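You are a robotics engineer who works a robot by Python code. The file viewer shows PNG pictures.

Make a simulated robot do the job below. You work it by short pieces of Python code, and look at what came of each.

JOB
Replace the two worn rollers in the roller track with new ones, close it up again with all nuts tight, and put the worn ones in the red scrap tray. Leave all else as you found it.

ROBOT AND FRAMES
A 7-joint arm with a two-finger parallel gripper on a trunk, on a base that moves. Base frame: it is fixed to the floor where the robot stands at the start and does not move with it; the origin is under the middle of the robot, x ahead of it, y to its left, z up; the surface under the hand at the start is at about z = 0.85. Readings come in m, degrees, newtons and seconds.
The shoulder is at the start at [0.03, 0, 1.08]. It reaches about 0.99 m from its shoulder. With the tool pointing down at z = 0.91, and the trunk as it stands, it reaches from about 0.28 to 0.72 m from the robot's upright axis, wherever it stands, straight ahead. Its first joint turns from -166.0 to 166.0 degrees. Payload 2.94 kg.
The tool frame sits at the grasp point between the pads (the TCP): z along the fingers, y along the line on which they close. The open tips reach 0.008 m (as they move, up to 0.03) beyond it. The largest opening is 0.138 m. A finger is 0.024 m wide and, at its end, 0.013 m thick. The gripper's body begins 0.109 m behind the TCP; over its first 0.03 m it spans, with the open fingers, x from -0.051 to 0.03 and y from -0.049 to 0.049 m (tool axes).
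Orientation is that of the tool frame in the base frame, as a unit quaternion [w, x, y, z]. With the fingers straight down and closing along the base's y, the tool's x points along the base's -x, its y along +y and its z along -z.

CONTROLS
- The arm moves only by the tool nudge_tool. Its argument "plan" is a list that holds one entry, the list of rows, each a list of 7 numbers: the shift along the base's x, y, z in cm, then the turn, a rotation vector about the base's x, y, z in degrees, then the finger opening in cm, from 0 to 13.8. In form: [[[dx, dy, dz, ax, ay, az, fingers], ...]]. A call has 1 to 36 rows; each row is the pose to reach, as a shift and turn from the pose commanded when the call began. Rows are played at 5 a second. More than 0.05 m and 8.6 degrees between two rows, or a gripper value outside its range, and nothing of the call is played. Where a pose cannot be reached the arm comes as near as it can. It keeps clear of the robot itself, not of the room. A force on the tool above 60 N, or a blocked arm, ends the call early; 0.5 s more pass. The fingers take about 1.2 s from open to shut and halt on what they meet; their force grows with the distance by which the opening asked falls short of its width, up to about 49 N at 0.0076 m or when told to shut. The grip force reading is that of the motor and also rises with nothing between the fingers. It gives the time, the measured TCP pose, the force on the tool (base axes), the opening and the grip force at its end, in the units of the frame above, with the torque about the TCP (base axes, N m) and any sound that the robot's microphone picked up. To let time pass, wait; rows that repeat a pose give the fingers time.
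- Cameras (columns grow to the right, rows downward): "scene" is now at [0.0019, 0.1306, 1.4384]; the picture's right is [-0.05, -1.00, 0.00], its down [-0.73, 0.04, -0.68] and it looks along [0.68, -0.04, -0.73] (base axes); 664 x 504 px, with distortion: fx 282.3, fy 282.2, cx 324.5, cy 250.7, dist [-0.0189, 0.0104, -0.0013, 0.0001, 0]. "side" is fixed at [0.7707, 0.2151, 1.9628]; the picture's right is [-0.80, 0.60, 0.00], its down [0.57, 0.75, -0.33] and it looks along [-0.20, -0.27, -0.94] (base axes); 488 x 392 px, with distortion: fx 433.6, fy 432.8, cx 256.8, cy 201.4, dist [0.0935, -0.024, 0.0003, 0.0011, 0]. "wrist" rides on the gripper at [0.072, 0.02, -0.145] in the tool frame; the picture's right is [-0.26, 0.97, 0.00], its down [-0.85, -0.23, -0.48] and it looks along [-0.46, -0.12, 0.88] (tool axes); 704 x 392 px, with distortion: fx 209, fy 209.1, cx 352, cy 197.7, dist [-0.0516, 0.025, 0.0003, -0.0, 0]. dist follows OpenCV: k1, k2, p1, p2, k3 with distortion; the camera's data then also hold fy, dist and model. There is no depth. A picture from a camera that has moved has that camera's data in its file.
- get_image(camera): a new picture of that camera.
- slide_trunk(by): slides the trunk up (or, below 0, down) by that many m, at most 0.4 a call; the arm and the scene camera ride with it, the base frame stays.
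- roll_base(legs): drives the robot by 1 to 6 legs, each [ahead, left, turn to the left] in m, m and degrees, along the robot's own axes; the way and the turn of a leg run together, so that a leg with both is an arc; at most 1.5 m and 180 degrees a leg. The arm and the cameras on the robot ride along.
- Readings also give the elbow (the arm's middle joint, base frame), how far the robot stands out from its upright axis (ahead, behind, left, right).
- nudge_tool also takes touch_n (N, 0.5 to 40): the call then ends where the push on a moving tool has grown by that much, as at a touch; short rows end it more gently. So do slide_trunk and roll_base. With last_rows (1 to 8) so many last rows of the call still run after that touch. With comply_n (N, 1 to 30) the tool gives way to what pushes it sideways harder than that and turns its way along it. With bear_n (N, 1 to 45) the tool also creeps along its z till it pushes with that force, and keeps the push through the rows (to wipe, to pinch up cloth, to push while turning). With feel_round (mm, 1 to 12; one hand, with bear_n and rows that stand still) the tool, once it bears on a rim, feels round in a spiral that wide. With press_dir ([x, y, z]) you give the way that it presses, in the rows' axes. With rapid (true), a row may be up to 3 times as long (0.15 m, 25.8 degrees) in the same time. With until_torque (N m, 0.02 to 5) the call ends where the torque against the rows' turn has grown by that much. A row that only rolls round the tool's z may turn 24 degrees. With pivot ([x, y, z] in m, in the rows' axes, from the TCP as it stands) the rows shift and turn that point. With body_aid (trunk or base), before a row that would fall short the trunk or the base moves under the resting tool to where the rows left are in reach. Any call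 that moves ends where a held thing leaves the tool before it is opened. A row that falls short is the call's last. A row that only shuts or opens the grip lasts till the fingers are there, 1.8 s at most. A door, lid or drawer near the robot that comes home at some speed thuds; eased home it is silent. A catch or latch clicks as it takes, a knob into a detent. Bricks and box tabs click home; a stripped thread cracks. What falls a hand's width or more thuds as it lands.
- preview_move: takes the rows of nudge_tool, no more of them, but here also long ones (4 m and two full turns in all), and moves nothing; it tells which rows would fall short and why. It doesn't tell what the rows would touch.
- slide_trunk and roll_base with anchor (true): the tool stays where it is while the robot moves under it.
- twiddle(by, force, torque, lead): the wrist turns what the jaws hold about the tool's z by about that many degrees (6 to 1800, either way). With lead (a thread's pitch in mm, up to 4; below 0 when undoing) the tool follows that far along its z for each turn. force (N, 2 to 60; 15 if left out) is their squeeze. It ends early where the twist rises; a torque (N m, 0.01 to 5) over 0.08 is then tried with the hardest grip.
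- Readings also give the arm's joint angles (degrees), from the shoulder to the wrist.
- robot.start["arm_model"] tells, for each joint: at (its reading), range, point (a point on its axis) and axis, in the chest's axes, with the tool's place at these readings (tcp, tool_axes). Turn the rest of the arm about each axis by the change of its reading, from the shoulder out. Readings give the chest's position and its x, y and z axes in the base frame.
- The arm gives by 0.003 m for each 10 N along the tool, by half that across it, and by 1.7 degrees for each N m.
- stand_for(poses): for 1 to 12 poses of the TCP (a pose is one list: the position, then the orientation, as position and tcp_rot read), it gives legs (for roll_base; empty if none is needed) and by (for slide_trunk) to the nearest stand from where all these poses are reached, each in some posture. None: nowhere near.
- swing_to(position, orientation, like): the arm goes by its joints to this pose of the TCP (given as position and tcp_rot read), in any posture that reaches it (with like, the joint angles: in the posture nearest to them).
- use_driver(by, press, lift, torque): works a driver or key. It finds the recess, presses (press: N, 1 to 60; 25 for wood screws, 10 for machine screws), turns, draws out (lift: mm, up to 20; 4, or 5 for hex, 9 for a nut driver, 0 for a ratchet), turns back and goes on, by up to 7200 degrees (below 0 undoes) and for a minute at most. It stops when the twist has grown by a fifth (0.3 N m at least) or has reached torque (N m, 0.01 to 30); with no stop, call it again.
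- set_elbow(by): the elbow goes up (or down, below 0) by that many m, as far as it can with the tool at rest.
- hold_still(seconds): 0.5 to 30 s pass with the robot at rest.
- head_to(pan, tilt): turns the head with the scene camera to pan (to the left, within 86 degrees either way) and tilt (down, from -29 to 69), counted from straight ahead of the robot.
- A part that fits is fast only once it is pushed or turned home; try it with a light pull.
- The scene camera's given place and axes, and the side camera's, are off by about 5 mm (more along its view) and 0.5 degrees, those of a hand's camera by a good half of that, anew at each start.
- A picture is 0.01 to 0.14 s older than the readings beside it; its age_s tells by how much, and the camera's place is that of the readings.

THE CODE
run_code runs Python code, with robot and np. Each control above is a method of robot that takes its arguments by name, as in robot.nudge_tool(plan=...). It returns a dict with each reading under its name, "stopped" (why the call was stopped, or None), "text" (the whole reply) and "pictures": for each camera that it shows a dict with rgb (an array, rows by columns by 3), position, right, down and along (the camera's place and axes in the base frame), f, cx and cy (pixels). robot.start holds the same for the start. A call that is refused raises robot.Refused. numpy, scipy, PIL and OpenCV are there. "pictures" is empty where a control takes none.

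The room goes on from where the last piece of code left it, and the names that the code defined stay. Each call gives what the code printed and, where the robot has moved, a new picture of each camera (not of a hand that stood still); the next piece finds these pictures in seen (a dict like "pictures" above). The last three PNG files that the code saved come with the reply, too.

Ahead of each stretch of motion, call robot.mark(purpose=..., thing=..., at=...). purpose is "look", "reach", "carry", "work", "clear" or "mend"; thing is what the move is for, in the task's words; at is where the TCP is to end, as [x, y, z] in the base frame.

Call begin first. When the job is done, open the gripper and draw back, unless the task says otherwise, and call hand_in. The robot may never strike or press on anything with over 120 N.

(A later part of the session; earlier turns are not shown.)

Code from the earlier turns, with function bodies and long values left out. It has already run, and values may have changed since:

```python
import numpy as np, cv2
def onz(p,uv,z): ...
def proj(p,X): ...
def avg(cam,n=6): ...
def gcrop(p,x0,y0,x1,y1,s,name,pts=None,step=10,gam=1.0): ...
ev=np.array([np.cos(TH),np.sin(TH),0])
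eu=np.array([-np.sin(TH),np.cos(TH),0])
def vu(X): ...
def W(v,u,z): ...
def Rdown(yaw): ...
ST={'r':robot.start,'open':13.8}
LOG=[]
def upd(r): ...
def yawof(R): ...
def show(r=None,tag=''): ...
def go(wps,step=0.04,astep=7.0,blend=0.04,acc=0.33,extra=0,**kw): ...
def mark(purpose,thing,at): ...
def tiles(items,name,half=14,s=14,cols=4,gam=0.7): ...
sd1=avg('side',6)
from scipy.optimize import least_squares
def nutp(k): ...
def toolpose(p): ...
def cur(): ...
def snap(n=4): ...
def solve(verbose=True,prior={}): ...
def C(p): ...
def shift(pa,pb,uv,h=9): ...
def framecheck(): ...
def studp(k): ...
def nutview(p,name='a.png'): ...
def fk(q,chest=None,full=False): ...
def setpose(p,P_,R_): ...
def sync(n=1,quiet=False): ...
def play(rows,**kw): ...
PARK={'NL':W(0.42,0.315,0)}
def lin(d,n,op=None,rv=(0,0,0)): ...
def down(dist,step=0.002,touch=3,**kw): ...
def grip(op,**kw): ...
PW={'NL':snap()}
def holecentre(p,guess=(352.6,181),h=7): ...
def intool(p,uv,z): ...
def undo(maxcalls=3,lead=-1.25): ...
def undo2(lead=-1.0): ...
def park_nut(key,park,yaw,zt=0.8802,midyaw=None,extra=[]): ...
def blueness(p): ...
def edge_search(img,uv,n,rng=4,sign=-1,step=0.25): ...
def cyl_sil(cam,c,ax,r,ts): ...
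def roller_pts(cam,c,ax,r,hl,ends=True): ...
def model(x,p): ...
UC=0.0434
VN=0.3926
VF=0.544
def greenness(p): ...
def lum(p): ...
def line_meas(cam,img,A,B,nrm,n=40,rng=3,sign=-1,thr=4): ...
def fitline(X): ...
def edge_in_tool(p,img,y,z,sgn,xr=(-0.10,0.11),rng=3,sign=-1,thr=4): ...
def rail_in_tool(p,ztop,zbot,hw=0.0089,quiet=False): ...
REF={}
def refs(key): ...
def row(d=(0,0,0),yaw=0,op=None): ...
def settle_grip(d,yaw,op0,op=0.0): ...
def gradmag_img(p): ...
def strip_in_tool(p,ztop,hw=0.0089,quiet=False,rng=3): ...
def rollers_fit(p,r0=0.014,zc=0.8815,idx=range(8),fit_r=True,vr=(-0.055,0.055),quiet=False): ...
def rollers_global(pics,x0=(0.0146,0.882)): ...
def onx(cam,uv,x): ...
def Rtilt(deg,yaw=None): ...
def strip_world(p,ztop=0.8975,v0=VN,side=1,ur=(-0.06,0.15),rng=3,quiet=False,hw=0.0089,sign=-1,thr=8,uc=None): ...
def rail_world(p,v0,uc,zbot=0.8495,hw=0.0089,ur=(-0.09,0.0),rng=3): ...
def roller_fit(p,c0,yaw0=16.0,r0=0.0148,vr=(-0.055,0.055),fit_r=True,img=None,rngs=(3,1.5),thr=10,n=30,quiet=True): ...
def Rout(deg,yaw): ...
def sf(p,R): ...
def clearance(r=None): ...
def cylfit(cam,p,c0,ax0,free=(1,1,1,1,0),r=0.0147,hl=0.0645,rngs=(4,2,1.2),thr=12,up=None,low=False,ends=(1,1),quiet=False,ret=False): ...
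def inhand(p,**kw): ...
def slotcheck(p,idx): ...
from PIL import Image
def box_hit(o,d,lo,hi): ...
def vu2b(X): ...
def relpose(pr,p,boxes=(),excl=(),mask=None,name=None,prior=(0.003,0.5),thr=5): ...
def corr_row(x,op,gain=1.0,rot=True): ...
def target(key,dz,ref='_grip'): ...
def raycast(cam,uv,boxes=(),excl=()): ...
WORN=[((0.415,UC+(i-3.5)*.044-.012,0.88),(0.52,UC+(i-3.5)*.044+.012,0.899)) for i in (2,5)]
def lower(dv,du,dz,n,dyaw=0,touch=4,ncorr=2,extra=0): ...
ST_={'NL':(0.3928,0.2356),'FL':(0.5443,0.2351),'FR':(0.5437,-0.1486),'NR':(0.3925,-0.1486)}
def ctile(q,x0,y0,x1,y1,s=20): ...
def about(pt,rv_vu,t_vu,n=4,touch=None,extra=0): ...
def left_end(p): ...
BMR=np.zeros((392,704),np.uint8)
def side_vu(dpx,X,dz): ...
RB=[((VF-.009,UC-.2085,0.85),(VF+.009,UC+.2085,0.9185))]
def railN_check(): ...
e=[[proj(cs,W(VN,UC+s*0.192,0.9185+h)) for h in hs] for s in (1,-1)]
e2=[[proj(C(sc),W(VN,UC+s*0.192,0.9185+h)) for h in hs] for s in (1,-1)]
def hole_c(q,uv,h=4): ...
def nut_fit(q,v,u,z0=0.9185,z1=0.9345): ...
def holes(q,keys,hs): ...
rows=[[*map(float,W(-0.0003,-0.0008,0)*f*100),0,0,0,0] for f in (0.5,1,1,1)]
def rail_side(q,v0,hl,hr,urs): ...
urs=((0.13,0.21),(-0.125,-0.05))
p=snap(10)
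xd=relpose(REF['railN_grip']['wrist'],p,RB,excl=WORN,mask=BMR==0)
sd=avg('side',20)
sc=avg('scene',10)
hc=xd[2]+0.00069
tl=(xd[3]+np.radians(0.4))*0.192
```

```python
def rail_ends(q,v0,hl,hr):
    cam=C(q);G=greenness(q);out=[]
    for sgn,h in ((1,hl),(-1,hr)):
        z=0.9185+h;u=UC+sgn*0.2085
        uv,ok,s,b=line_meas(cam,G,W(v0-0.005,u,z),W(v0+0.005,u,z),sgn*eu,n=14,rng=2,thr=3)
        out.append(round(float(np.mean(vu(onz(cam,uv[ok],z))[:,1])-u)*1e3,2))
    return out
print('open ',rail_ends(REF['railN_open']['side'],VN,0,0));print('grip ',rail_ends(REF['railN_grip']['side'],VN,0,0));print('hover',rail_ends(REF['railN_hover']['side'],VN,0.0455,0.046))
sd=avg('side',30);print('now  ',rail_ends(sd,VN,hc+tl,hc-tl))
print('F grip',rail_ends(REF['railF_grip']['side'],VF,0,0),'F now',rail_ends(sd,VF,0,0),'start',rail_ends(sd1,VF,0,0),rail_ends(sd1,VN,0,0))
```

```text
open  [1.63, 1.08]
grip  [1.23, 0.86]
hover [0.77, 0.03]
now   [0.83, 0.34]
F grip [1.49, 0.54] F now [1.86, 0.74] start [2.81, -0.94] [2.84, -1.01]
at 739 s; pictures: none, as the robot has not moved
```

```python
mark('carry','near rail',target('railN',0)[0])
rows=[]
for k,z in enumerate((0,0.7,2,3.5,5,7,9)):
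    f=min(1,(k+1)/1);g_=min(1,k/4);t=W(0.0002*f,0.0005*f,-z/1000)*100;w=W(-0.4,0,0)*g_;rows.append([*map(float,t),*map(float,w),0])
r=play(rows,touch_n=3)
p=snap(10);xd=relpose(REF['railN_grip']['wrist'],p,RB,excl=WORN,mask=BMR==0)
sd=avg('side',20);sc=avg('scene',10)
hc=xd[2]+0.00069;tl=(xd[3]+np.radians(0.4))*0.192;print('h left,right',hc+tl,hc-tl)
print('now  ',np.array(rail_side(sd,VN,hc+tl,hc-tl,urs))[...,0].mean(1)-[392.8,392.66],np.array(rail_ends(sd,VN,hc+tl,hc-tl))-[1.63,1.08])
tiles([(sd,e[0][2],e[0]),(sd,e[1][2],e[1]),(sc,e2[0][1],e2[0]),(sc,e2[1][1],e2[1])],'c.png',half=12,s=14,cols=4)
```

```text
t=740.7 vu [0.3914 0.0434 0.9422] yaw 106.10 lean(v,u) deg [-0.25 -0.62] F [-0.5 -0.5 -0.5] M [ 0.01 -0.02  0.  ] w 0.0177 gf 49.2 stop: None
   est vu [0.3919 0.0441 0.9421] yaw 106.08 lean [-0.23 -0.55] off [ 0.  0. -0.] inst [ 0.  -0.2 -0. ] q [27.7, 16.3, 58.2, 124.1, -19.0, 49.1, -63.8]
  now - ref: mm (v,u,z) [-0.61 -0.59 12.72] deg (v,u,z) [-0.32  0.38  0.38] | readings [-0.54  0.48 11.85] [-0.45  0.18  0.27] n 5073 res 5.08
h left,right 0.013687400767681369 0.013141071130902838
now   [0.325 0.51 ] [-0.53 -0.28]
at 741 s; pictures: scene, wrist, side, c.png
```

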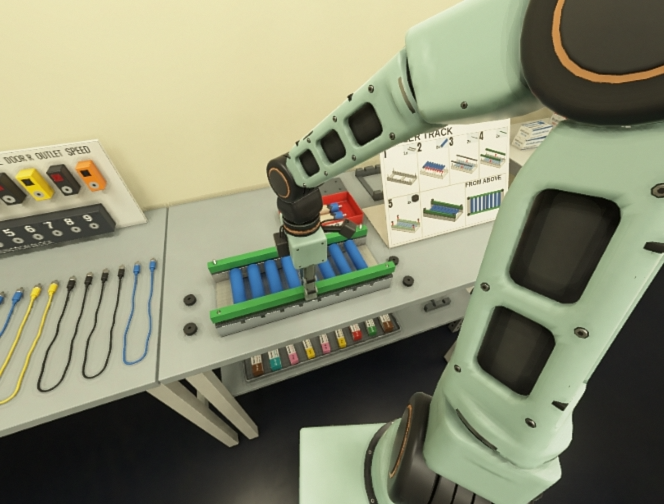

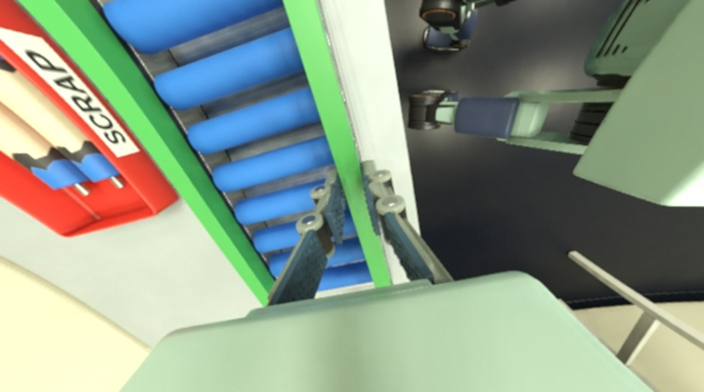

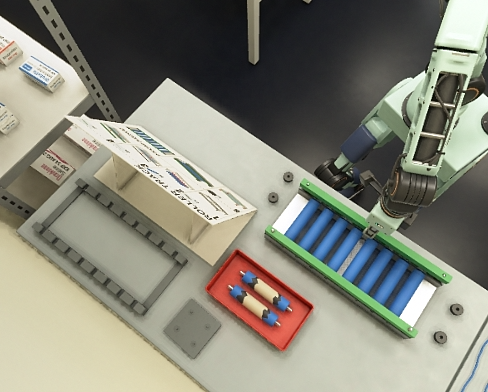

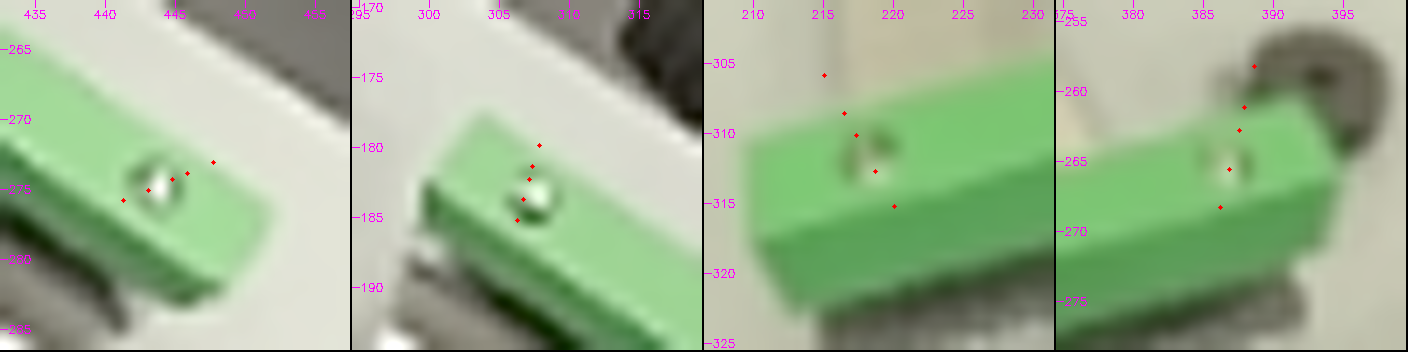

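```python
rows=[[0,0,-z/10,0,0,0,0] for z in (3,6.5,9.5,11.5,13,14,15)]
r=play(rows,touch_n=4)
p=snap(8);xd=relpose(REF['railN_grip']['wrist'],p,RB,excl=WORN,mask=BMR==0)
sc=avg('scene',8)
tiles([(REF['railN_grip']['scene'],e2[0][0]),(sc,e2[0][0],e2[0]),(REF['railN_grip']['scene'],e2[1][0]),(sc,e2[1][0],e2[1])],'c.png',half=12,s=14,cols=4)
for k in PW: print(k,vu(PARK[k][0]).round(4),round(yawof(PARK[k][1]),2),PW[k]['r']['joint angles'],PW[k]['w'])
Image.fromarray(np.vstack([np.hstack([PW['NL']['rgb'],PW['FL']['rgb']]),np.hstack([PW['FR']['rgb'],PW['NR']['rgb']])])).save('a.png')
for i,r_ in enumerate(LOG):
    if 'rolled' in r_.get('text','') or 'twist' in r_.get('text',''):
        print(i,r_['t'],vu(np.array(r_['position'])).round(4),r_['joint angles'],r_['width'],[l for l in r_['text'].split('\n') if ':' not in l[:40] or 'roll' in l or 'stop' in l][-2:])
```

```text
t=742.7 vu [0.3921 0.0437 0.9296] yaw 106.10 lean(v,u) deg [-0.25 -0.62] F [ 0.4 -0.2 -0.4] M [-0.05 -0.02  0.01] w 0.0177 gf 48.5 stop: stopped in row 7: the force on the tool changed by as much as was asked; the commanded pose now lies on the row's line, as far along as the tool got
   est vu [0.392  0.0438 0.9301] yaw 106.02 lean [-0.21 -0.66] off [-0.1  0.1 -0. ] inst [-0.2  0.1  0.1] q [25.9, 17.9, 56.6, 124.8, -21.2, 47.5, -61.8]
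  now - ref: mm (v,u,z) [-0.34 -0.55 -0.25] deg (v,u,z) [-0.39  0.31  0.37] | readings [-0.36  0.15 -0.15] [-0.56  0.16  0.2 ] n 5073 res 3.05
NL [0.4201 0.3142 0.8802] 106.16 [-27.0, 39.2, 39.1, 99.4, -30.3, 52.4, -27.3] 0.0277
FL [0.4993 0.3159 0.883 ] 105.88 [-36.1, 43.5, 22.4, 83.4, -18.6, 56.7, -42.7] 0.028
FR [ 0.452  -0.2116  0.8815] 106.31 [34.5, 32.1, 31.3, 107.3, -22.0, 46.9, -98.1] 0.0278
NR [ 0.3791 -0.2137  0.8817] 106.29 [22.5, 21.0, 9.5, 120.6, -5.9, 38.6, -115.3] 0.028
2 26.5 [0.3909 0.2346 0.9518] [5.1, 38.0, 73.0, 110.8, -41.1, 63.3, -111.4] 0.0411 ['fingers rolled: -360.0']
3 93.2 [0.3915 0.2352 0.9524] [5.3, 39.8, 75.1, 110.4, -43.6, 65.6, -169.8] 0.0411 ['fingers rolled: -960.0']
4 108.9 [0.3926 0.2364 0.9593] [6.9, 43.2, 79.2, 109.8, -46.6, 69.0, -167.6] 0.0277 ['fingers rolled: -180.0', 'stopped: it has come off its thread and is still held']
11 193.5 [0.5436 0.2352 0.9553] [-9.8, 47.0, 52.6, 79.3, -36.7, 72.0, -167.7] 0.0414 ['fingers rolled: -1070.0']
12 234.4 [0.5431 0.2351 0.9615] [-12.4, 45.3, 48.8, 78.3, -34.2, 72.5, -159.4] 0.028 ['fingers rolled: -530.0', 'stopped: it has come off its thread and is still held']
19 318.7 [ 0.5442 -0.1487  0.9548] [33.0, 40.1, 50.0, 89.2, -32.0, 66.0, -172.5] 0.0409 ['fingers rolled: -1130.0']
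20 346.2 [ 0.5423 -0.1485  0.9605] [32.9, 39.7, 50.2, 88.8, -31.9, 66.8, -172.6] 0.0278 ['fingers rolled: -360.0', 'stopped: it has come off its thread and is still held']
27 429.8 [ 0.3923 -0.1495  0.9543] [25.8, 12.2, 22.7, 119.1, -5.7, 50.5, -150.7] 0.0411 ['fingers rolled: -1036.0']
28 470.1 [ 0.3916 -0.1485  0.9595] [23.0, 11.4, 19.7, 118.6, -5.0, 51.7, -151.3] 0.028 ['fingers rolled: -540.0', 'stopped: it has come off its thread and is still held']
at 743 s; pictures: scene, wrist, side, c.png, a.png
```

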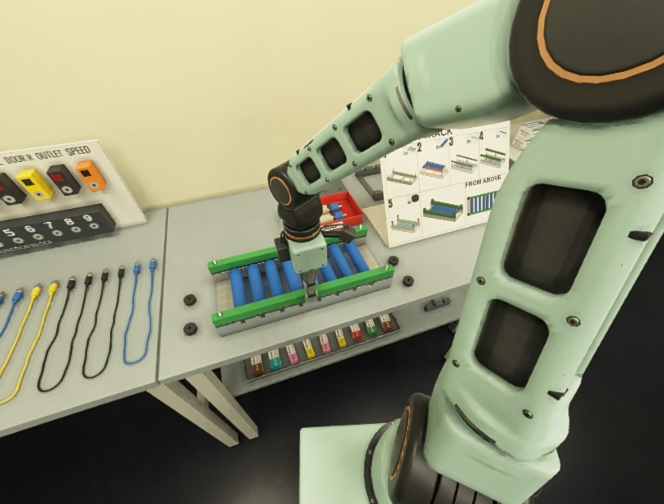

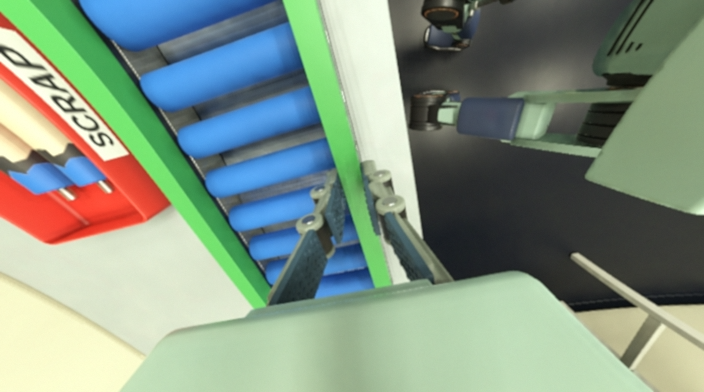

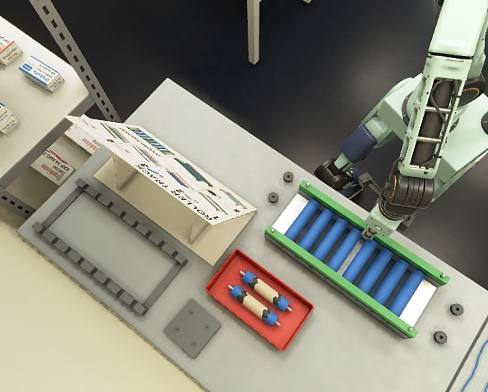

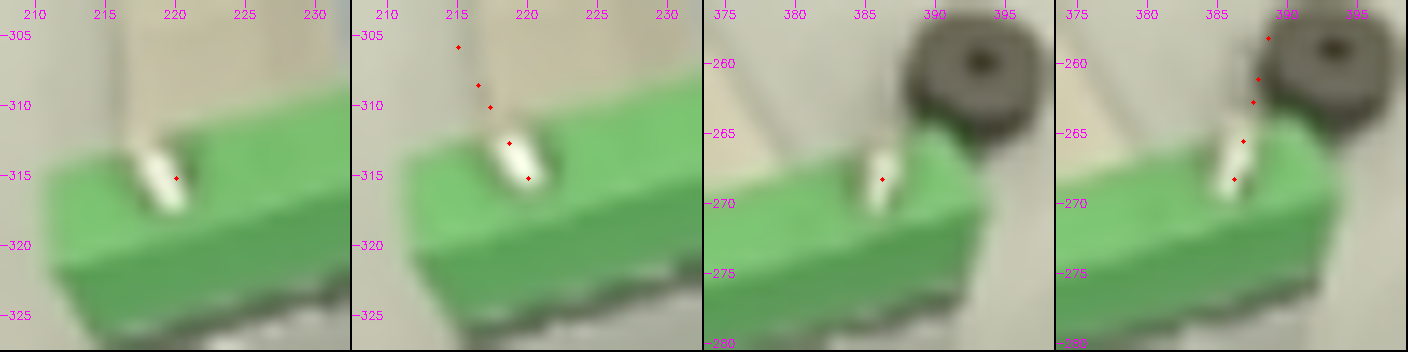

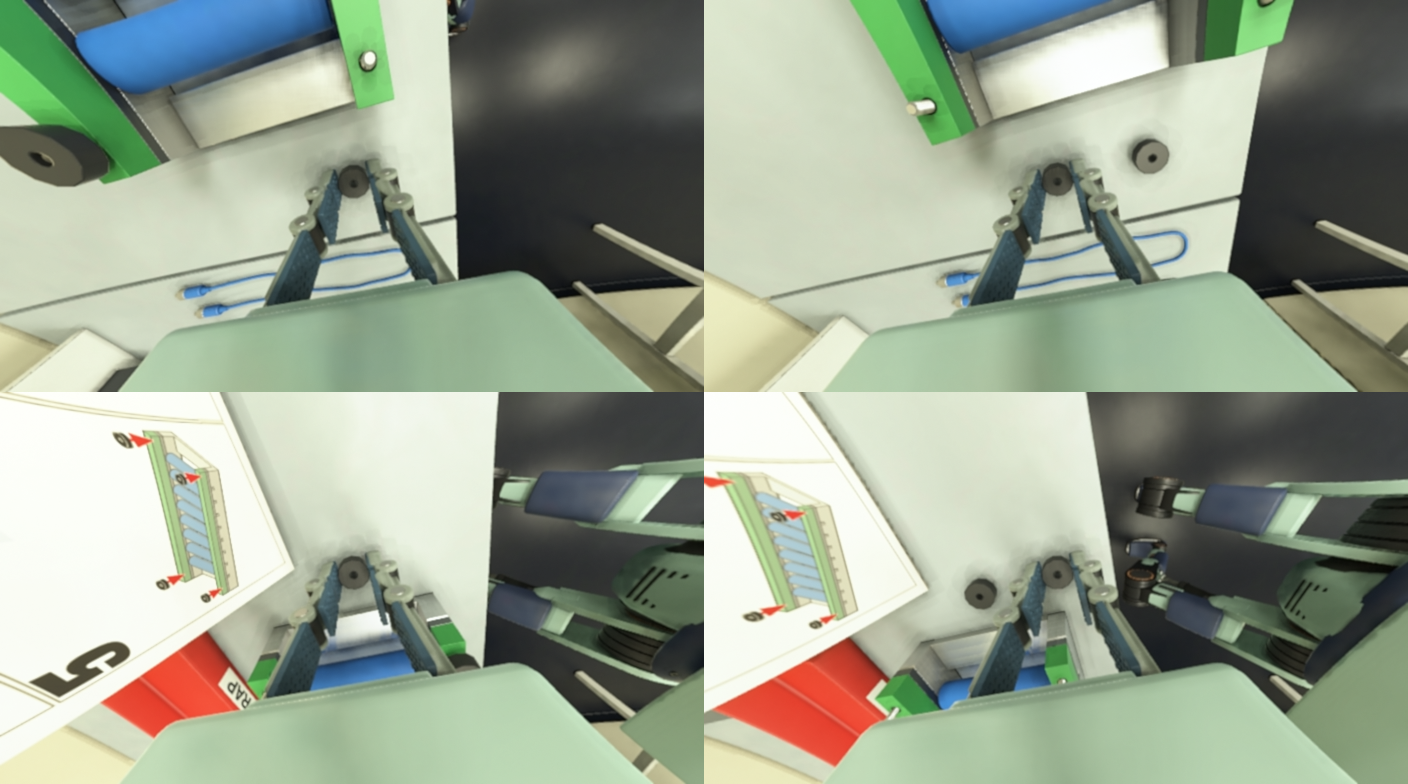

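```python
mark('clear','near rail',cur()[0]+[0,0,0.05])
r=play([[0,0,0.05,0,0,0,2.8]])
NAMES={'NL':'near left nut','FL':'far left nut','FR':'far right nut','NR':'near right nut'}
def nut_hole(p,z,guess,rad=0.0058):
    cam=C(p);c=proj(cam,np.r_[guess[:2],z]);L=p['rgb'].astype(float).mean(2)
    s=np.linalg.norm(proj(cam,np.r_[guess[:2],z]+0.001*ev)-c)*rad*1e3
    for it in range(4):
        x0,y0=np.round(c).astype(int);yy,xx=np.mgrid[-12:13,-12:13];a=L[y0-12:y0+13,x0-12:x0+13];rr=np.hypot(xx+x0-c[0],yy+y0-c[1])
        bg=np.median(a[(rr>s)&(rr<s*1.35)]);lo=np.percentile(a[rr<s],5);w=np.clip((bg-a)/(bg-lo)*1.3-0.2,0,1)*(rr<s)
        c=np.array([x0+(w*xx).sum()/w.sum(),y0+(w*yy).sum()/w.sum()])
    X,t=intool(p,c,z);return c,X,t
for k in PW:
    c,X,t=nut_hole(PW[k],PARK[k][0][2]-0.016,PARK[k][0]);print(k,c.round(2),vu(X).round(4),(t*1e3).round(2))
key='NR';Pn=PARK[key][0].copy();Pn[2]=0.8825;Rn=Rdown(106)
mark('reach',NAMES[key],Pn)
P_,R_=cur()
r=go([(P_+[0,0,0.055],R_,3.2),(np.r_[Pn[:2],0.985],Rn,3.8),(Pn+[0,0,0.022],Rn,3.8)],blend=[0.025,0.03])
p=snap(10);c,X,t=nut_hole(p,0.8655,Pn);print(c.round(2),vu(X).round(4),(t*1e3).round(2),(vu(X-cur()[0])*1e3).round(2))
gcrop(p,310,130,400,220,9,'a.png',pts=[c],gam=0.8)
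```

```text
t=743.3 vu [0.3921 0.0437 0.9295] yaw 106.10 lean(v,u) deg [-0.18 -0.71] F [ 0.6 -0.1 -0.7] M [0.03 0.01 0.01] w 0.0279 gf 0.0 stop: None
   est vu [0.3922 0.0435 0.93  ] yaw 106.05 lean [-0.17 -0.72] off [-0.2  0.1  0. ] inst [-0.5  0.4  0.1] q [25.9, 17.9, 56.6, 124.8, -21.3, 47.5, -61.8]
NL [352.9  183.25] [0.4199 0.315  0.8642] [-0.8   0.22 16.  ]
FL [352.74 181.15] [0.4998 0.3135 0.867 ] [ 2.38 -0.49 16.01]
FR [353.09 182.87] [ 0.452  -0.2111  0.8655] [-0.44  0.03 16.  ]
NR [352.87 182.57] [ 0.3792 -0.2137  0.8657] [-0.12 -0.08 16.  ]
 t=746.3 vu [ 0.3784 -0.2143  0.9037] yaw 105.78 lean(v,u) deg [0.11 0.23] F [-0.  -0.1  0.4] M [-0.02  0.01  0.  ] w 0.0373 gf 0.1 stop: None
   est vu [ 0.3784 -0.2138  0.9047] yaw 105.78 lean [0.07 0.28] off [-0.   0.2  0.1] inst [0.5 0.2 0.4] q [52.4, 24.2, 44.4, 119.0, -23.2, 45.7, -99.7]
[353.27 172.89] [ 0.3782 -0.2128  0.8655] [-0.79  0.24 39.18] [ -0.19   0.98 -39.18]
at 746 s; pictures: scene, wrist, side, a.png
```

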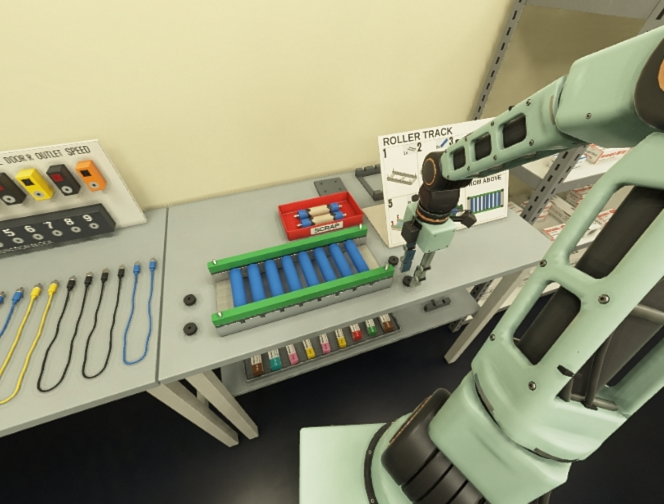

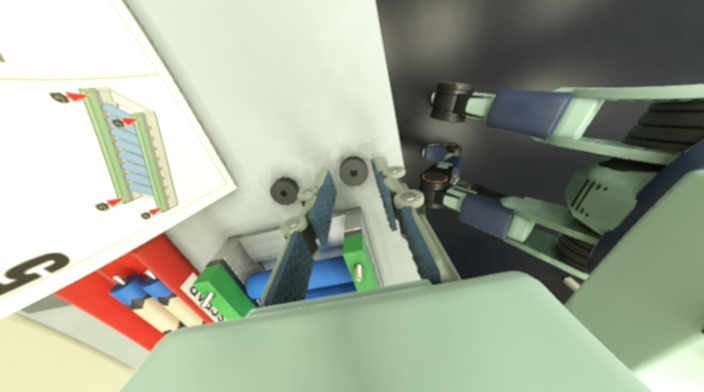

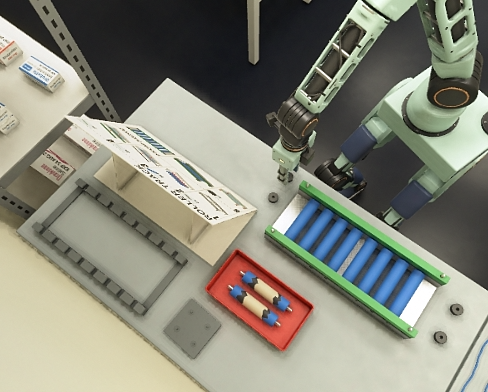

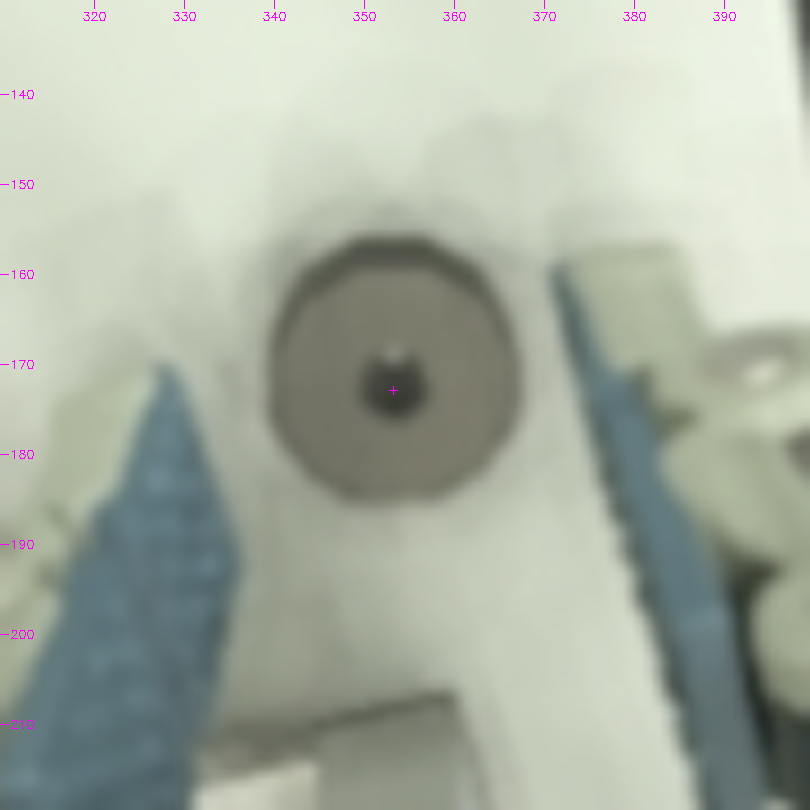

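```python
def nut_in_tool(p,zt,x0=(0,0),quiet=False,outer=True):
    # nut top face at tool depth zt: fit far/near outline and hole rim; returns tool x,y in m
    cam=C(p);P_,R_=p['tcp'];L=p['rgb'].astype(float).mean(2);out=[]
    for name,rad,ths,sg,dz in (('hole',0.0036,np.radians(np.linspace(75,315,33)),1,0),('rim',0.01385,np.radians(np.linspace(150,235,24)),1,0)):
        x=np.array([x0[0],x0[1],rad]);o=np.c_[np.cos(ths),np.sin(ths)]
        for it in range(3):
            f=lambda x:proj(cam,P_+R_.apply(np.c_[x[:2]+x[2]*o,np.full(len(o),zt+dz)]))
            uv=f(x);n=f(x+[0,0,1e-4])-uv;n/=np.linalg.norm(n,axis=1)[:,None]
            s,b,k=edge_search(L,uv,n,2,sg);m=uv+s[:,None]*n;ok=k&(b>2)
            if ok.sum()<6: break
            wp=1 if name=='hole' else 1e5
            sol=least_squares(lambda x:np.r_[((f(x)-m)*n).sum(1)[ok],(x[2]-rad)*wp,0 if name=='hole' else (x[1]-out[0][1])*1e4],x,x_scale=1e-3,loss='cauchy',f_scale=0.3);x=sol.x
        out.append(x)
        if not quiet: print('   nut',name,(x*1e3).round(2),ok.sum(),end=';')
    if not quiet: print()
    return out[0][:2]
nut_in_tool(p,0.0392)
for k in ('NL','FR','NR'): nut_in_tool(PW[k],0.016)
rows=[]
for f in (0.1,0.3,0.55,0.78,0.93,1,1):
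    g_=min(1,f*2);t=W(0,0.0002*g_,-0.022*f)*100;rows.append([*map(float,t),0,0,0,3.8-0.3*f])
r=play(rows,touch_n=5)
p=snap(10);nut_in_tool(p,p['tcp'][0][2]-0.8655)
r=play([[0,0,0,0,0,0,0]]*2)
p=snap(10);ZT=p['tcp'][0][2]-0.8655;nt=nut_in_tool(p,ZT);print(ZT)
nutview(p)
```

```text
nut hole [-0.39  0.32  3.47] 33;   nut rim [-0.45  0.31 13.85] 24;
   nut hole [-1.58  0.91  3.24] 33;   nut rim [-1.12  0.43 13.85] 24;
   nut hole [-0.16  0.21  3.63] 33;   nut rim [-0.19  0.21 13.85] 24;
   nut hole [0.15 0.21 3.68] 33;   nut rim [-0.04  0.2  13.85] 24;
 t=747.9 vu [ 0.379  -0.2134  0.8818] yaw 105.69 lean(v,u) deg [0.05 0.32] F [ 0.  -0.2  0.7] M [-0.01 -0.04 -0.01] w 0.0357 gf 0.0 stop: None
   est vu [ 0.379  -0.2133  0.8823] yaw 105.69 lean [0.11 0.33] off [-0.   0.1 -0.1] inst [-0.  -0.2 -0.9] q [50.3, 26.7, 42.2, 119.9, -25.9, 42.7, -97.3]
   nut hole [0.31 0.61 3.41] 33;   nut rim [ 0.47  0.33 13.85] 24;
 t=748.9 vu [ 0.3789 -0.2133  0.8818] yaw 106.17 lean(v,u) deg [0.14 0.39] F [-0.5  0.3  0.6] M [0.   0.01 0.03] w 0.028 gf 48.9 stop: None
   est vu [ 0.3789 -0.2134  0.8824] yaw 106.26 lean [0.15 0.3 ] off [-0.1  0.3 -0.2] inst [-0.5  0.9 -0.4] q [50.4, 26.7, 42.3, 119.9, -26.0, 42.7, -97.8]
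   > mean force: [0.13, -0.01, 0.35]
   nut hole [0.52 0.13 3.64] 33;   nut rim [ 0.41 -0.21 13.85] 24;
0.016874672866421747
at 749 s; pictures: scene, wrist, side, a.png
```

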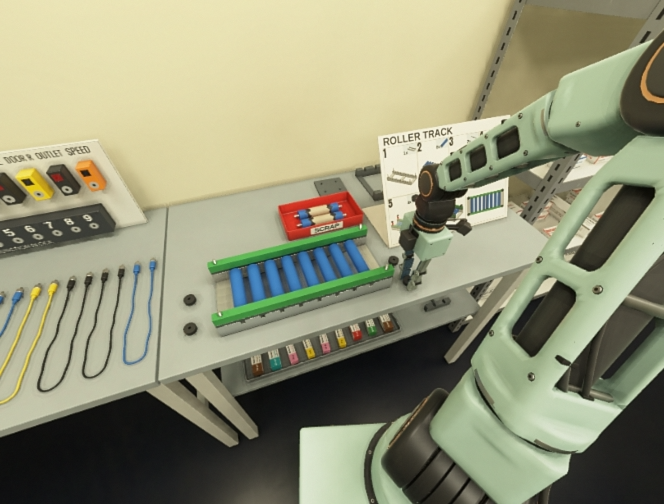

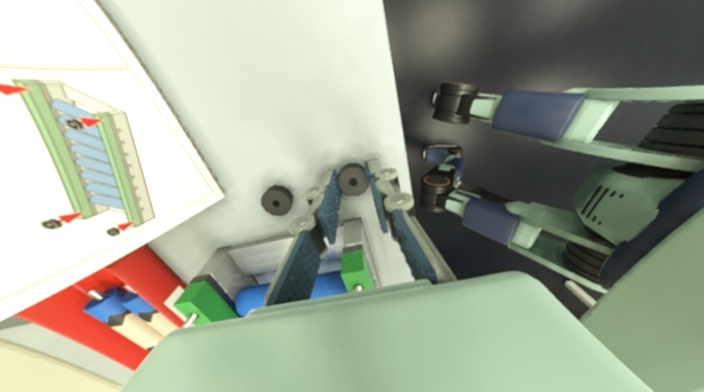

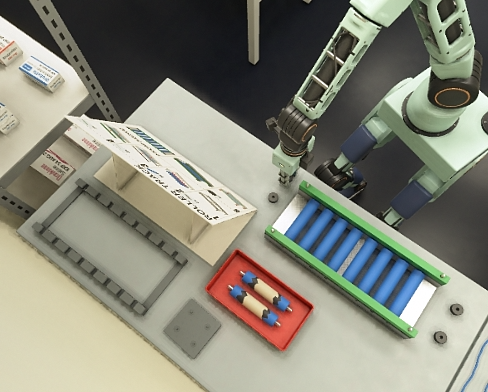

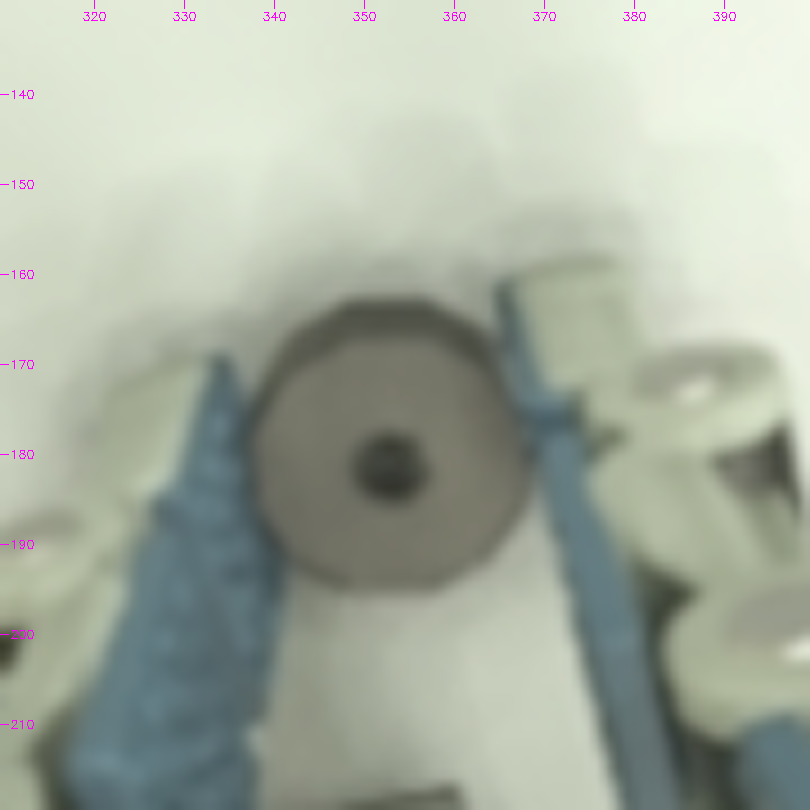

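```python
S=W(*ST_[key],0)
mark('carry',NAMES[key],S+[0,0,0.956])
P_,R_=cur();Rn=Rdown(106)
r=go([(np.r_[P_[:2],1.005],Rn),(S+[0,0,1.005],Rn)],step=0.025,blend=0.035)
p=snap(12);nut_in_tool(p,ZT)
cam=C(p);pts=[proj(cam,S+[0,0,z]) for z in (0.9185,0.933)];print(np.round(pts,2))
gcrop(p,330,140,380,200,16,'a.png',pts=pts,step=5,gam=0.8)
```

```text
t=751.5 vu [ 0.3923 -0.1482  1.0049] yaw 105.69 lean(v,u) deg [-0.09 -0.07] F [ 0.1  0.7 -0.1] M [0.01 0.02 0.02] w 0.028 gf 49.6 stop: None
   est vu [ 0.3926 -0.148   1.0054] yaw 105.69 lean [-0.07 -0.  ] off [-0.2  0.3 -0.2] inst [-0.4  0.2 -0.2] q [52.7, 10.7, 52.4, 115.0, -9.9, 58.9, -101.3]
   nut hole [0.4  0.06 3.3 ] 33;   nut rim [ 0.45  0.05 13.85] 17;
[[352.48 156.18]
 [352.54 160.26]]
at 752 s; pictures: scene, wrist, side, a.png
```

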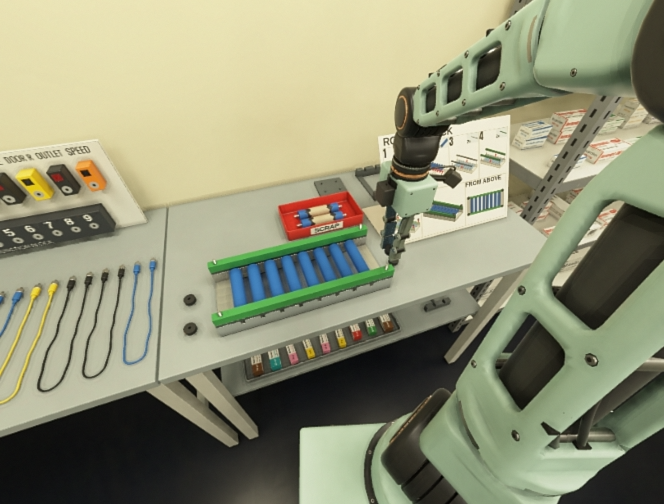

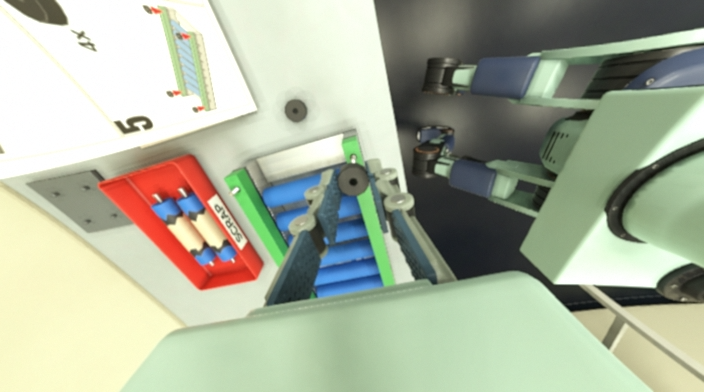

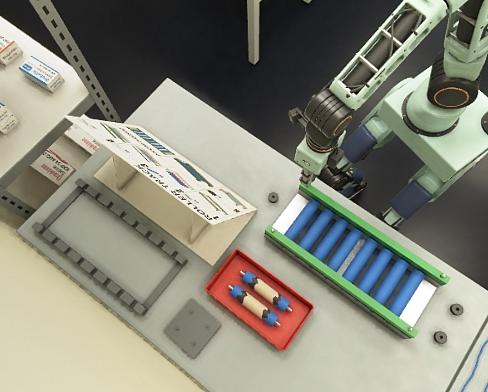

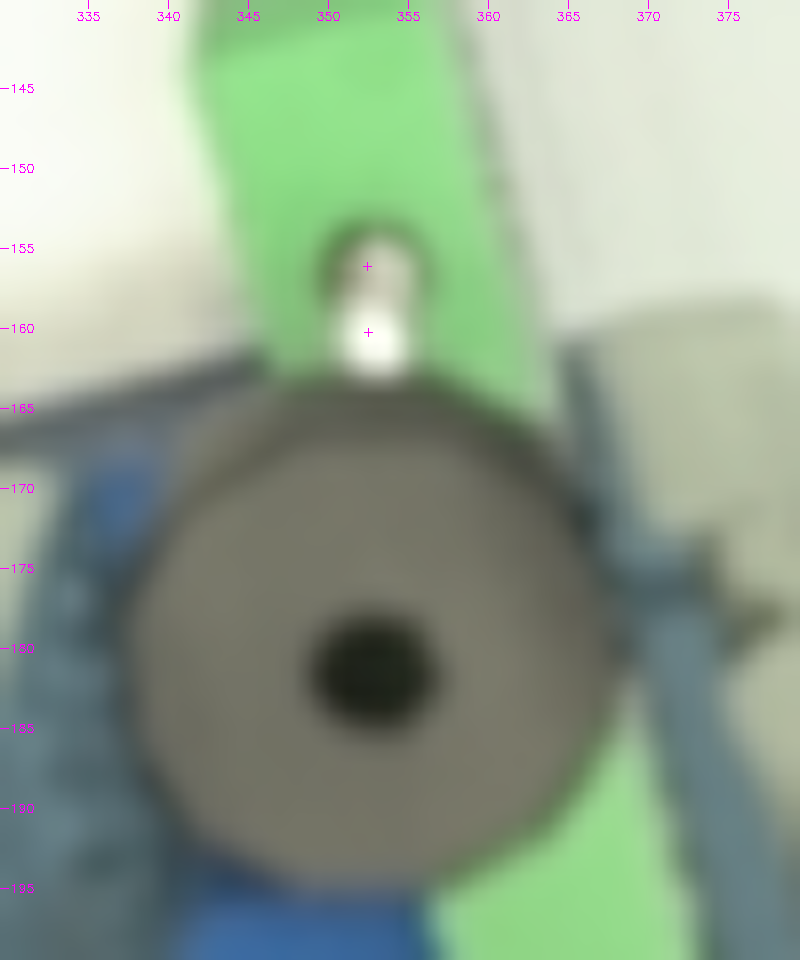

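```python
def nut_down(key,px_top,px_base,nt,zend=0.9525):
    cam=C(p);Xs=(onz(cam,np.array(px_top),0.933)+onz(cam,np.array(px_base),0.9185))/2
    P_,R_=cur();nb=P_+R_.apply([nt[0],nt[1],ZT+0.016]);d=Xs-nb;d[2]=0
    print('stud',vu(Xs).round(4),'shift',(vu(d)*1e3).round(2))
    z0=P_[2];zs=[z0-(z0-0.971)*f for f in (0.12,0.35,0.6,0.82,1)]+list(np.arange(0.9685,zend-1e-6,-0.002))
    rows=[[*map(float,(d*min(1,(k+1)/2))[:2]*100),float(z-z0)*100,0,0,0,0] for k,z in enumerate(zs)]
    return play(rows,touch_n=3)
ph=p
r=nut_down(key,(353.0,160.7),(352.9,156.6),(0.00045,0.0001))
p=snap(12);nut_in_tool(p,ZT);nutview(p)
```

```text
stud [ 0.3922 -0.148   0.9258] shift [-0.31  0.44  0.  ]
 t=755.1 vu [ 0.3916 -0.1487  0.9553] yaw 105.69 lean(v,u) deg [-0.07  0.09] F [-0.5  0.   0.3] M [ 0.02  0.03 -0.04] w 0.028 gf 48.7 stop: stopped in row 14: the force on the tool changed by as much as was asked; the commanded pose now lies on the row's line, as far along as the tool got
   est vu [ 0.3918 -0.1475  0.9551] yaw 105.71 lean [-0.13  0.1 ] off [-0.2  0.1 -0. ] inst [-0.2 -0.3  0.6] q [50.4, 16.5, 51.5, 119.2, -16.4, 51.7, -95.4]
   nut hole [0.73 0.15 3.5 ] 33;   nut rim [ 0.17 -0.62 13.85] 23;
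at 755 s; pictures: scene, wrist, side, a.png
```

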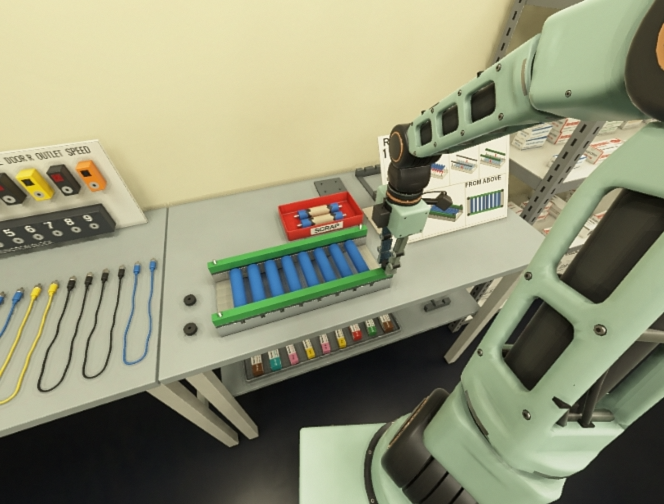

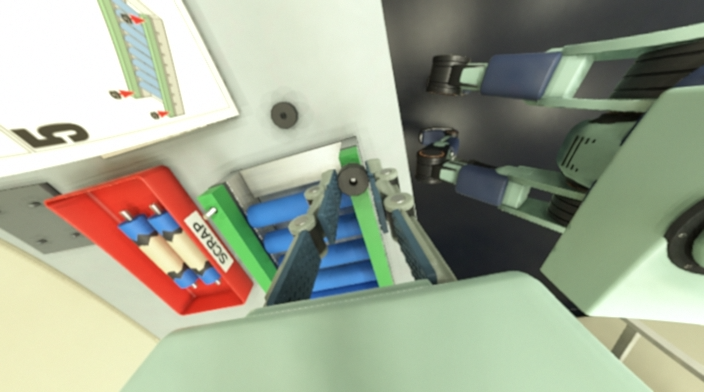

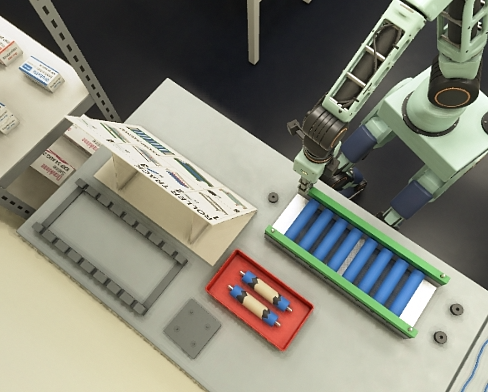

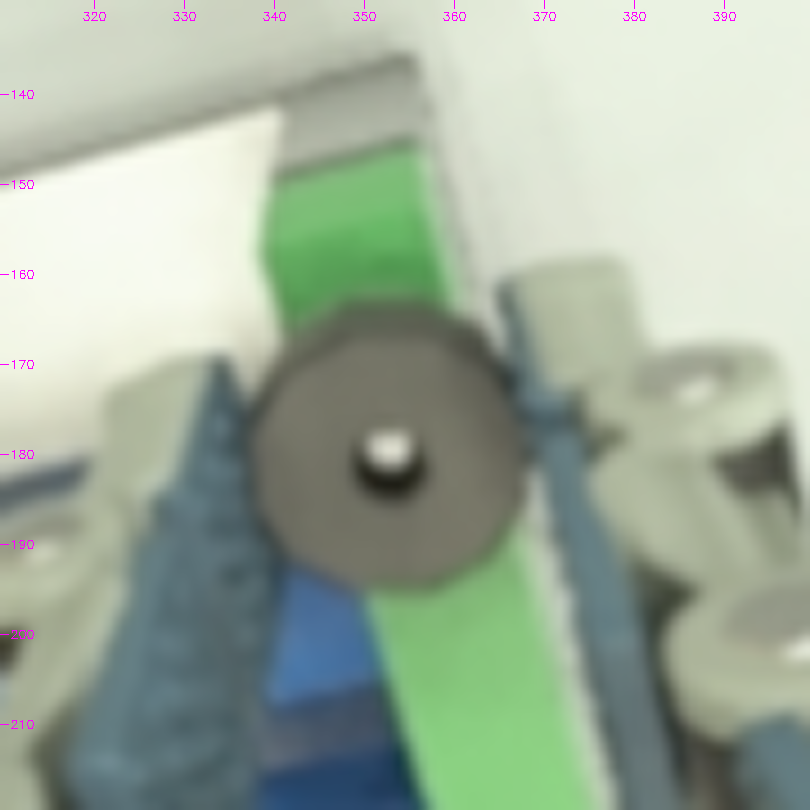

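```python
def tw(by,torque=0.8,force=20,lead=1.0):
    r=robot.twiddle(by=by,force=force,torque=torque,lead=lead);upd(r);show(r);ST['open']=round(r['width']*100,2);p=sync(8)
    print([l for l in r['text'].split('\n') if any(s in l for s in ('roll','stop','sound','twist','torque'))]);return r,p
mark('work',NAMES[key],S+[0,0,0.9515])
r,p=tw(1600)
nutview(p);print(r['text'])
```

```text
t=822.3 vu [ 0.3922 -0.1477  0.9512] yaw -155.04 lean(v,u) deg [0.16 0.68] F [ 0.2 -0.5  0.2] M [0.02 0.02 0.01] w 0.0414 gf 0.0 stop: None
   est vu [ 0.3911 -0.149   0.9504] yaw -155.09 lean [0.17 0.75] off [-0.   0.4  0.3] inst [0.6 1.1 1. ] q [-9.6, 11.9, -17.0, 119.6, 5.6, 49.3, 144.4]
['fingers rolled: 1340.0']
t: 822.3
position: [0.4177, -0.0339, 0.9512]
tcp_rot: [-0.006, 0.976, 0.216, 0.001]
ft_force: [0.3, -0.4, 0.2]
mean force: [0.15, 0.04, -0.09]
moment: [0.01, 0.02, 0.01]
width: 0.0414
gripper_force: 0.0
joint angles: [-9.6, 11.9, -17.0, 119.6, 5.6, 49.3, 144.4]
elbow: [0.1369, 0.0076, 1.4242]
trunk travel left (down, up): [-0.301, 0.153]
robot x, y, heading: [-0.0052, 0.0017, 0.1]
stands out: [0.515, 0.283, 0.283, 0.283]
chest position: [-0.0018, -0.0003, 1.08]
chest axes: [[1.0, 0.0007, 0.0], [-0.0007, 1.0, 0.0], [0.0, 0.0, 1.0]]
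head pan, tilt: [-3.1, 47.0]
fingers rolled: 1340.0
strokes: 8
at 822 s; pictures: scene, wrist, side, a.png
```

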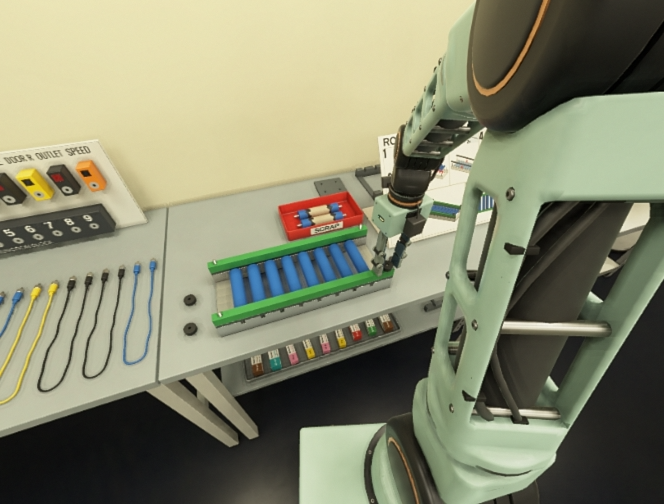

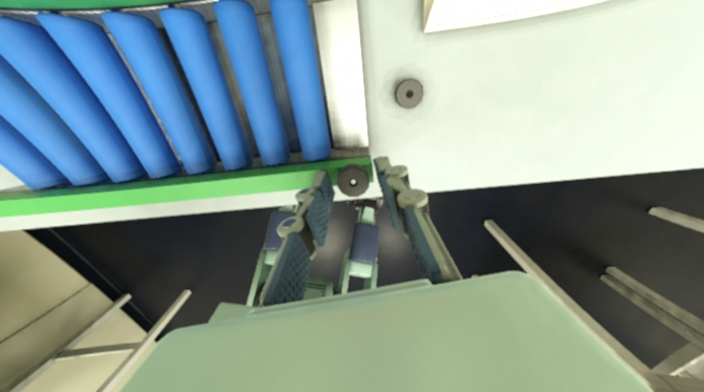

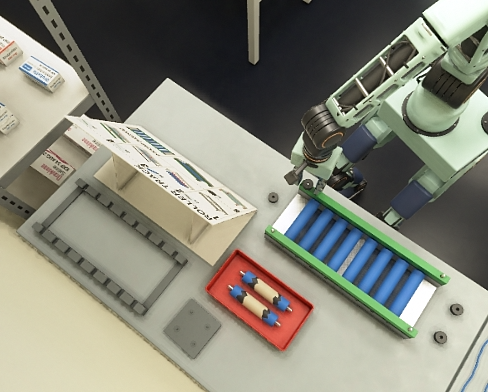

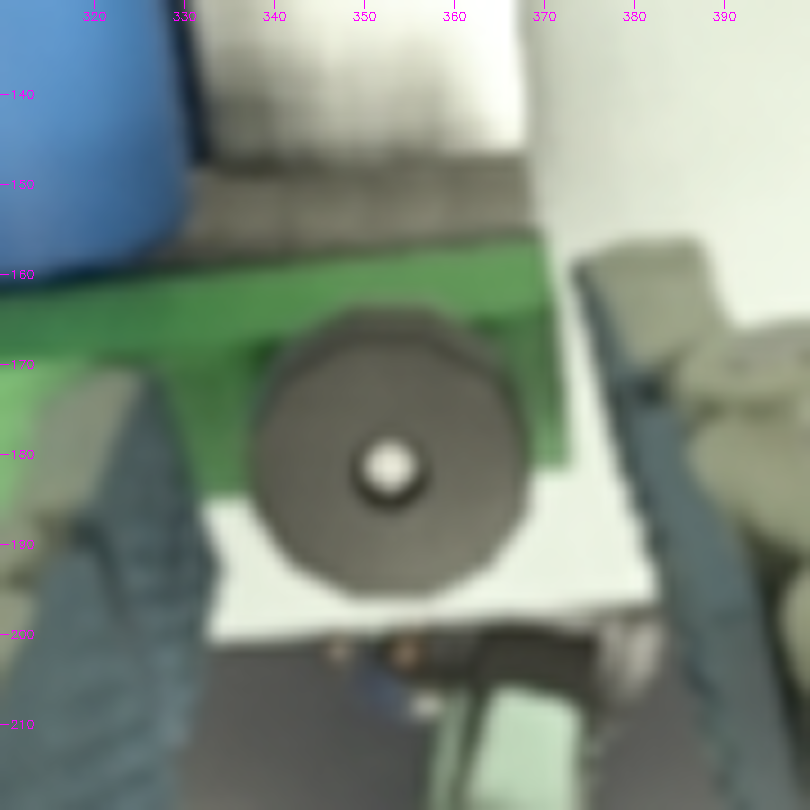

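```python
r,p=tw(540)
nutview(p);print(r['text'][-400:])
```

```text
t=883.9 vu [ 0.3906 -0.1498  0.949 ] yaw -40.75 lean(v,u) deg [-0.12  0.8 ] F [-0.  -0.1 -0.6] M [ 0.02  0.03 -0.01] w 0.0405 gf 0.0 stop: the twist at the wrist rose to the torque asked for
   est vu [ 0.3922 -0.1492  0.9496] yaw -40.80 lean [-0.06  0.83] off [-0.1  0.1  0.1] inst [-0.5 -0.5 -0.2] q [1.1, 11.8, -5.1, 119.3, 2.4, 49.3, 33.2]
['fingers rolled: 468.0', 'stopped: the twist at the wrist rose to the torque asked for']
2]
elbow: [0.135, -0.0022, 1.4246]
trunk travel left (down, up): [-0.301, 0.153]
robot x, y, heading: [-0.0052, 0.0017, 0.1]
stands out: [0.474, 0.283, 0.283, 0.283]
chest position: [-0.0018, -0.0003, 1.08]
chest axes: [[1.0, 0.0007, 0.0], [-0.0007, 1.0, 0.0], [0.0, 0.0, 1.0]]
head pan, tilt: [-3.1, 47.0]
fingers rolled: 468.0
strokes: 7
stopped: the twist at the wrist rose to the torque asked for
at 884 s; pictures: scene, wrist, side, a.png
```

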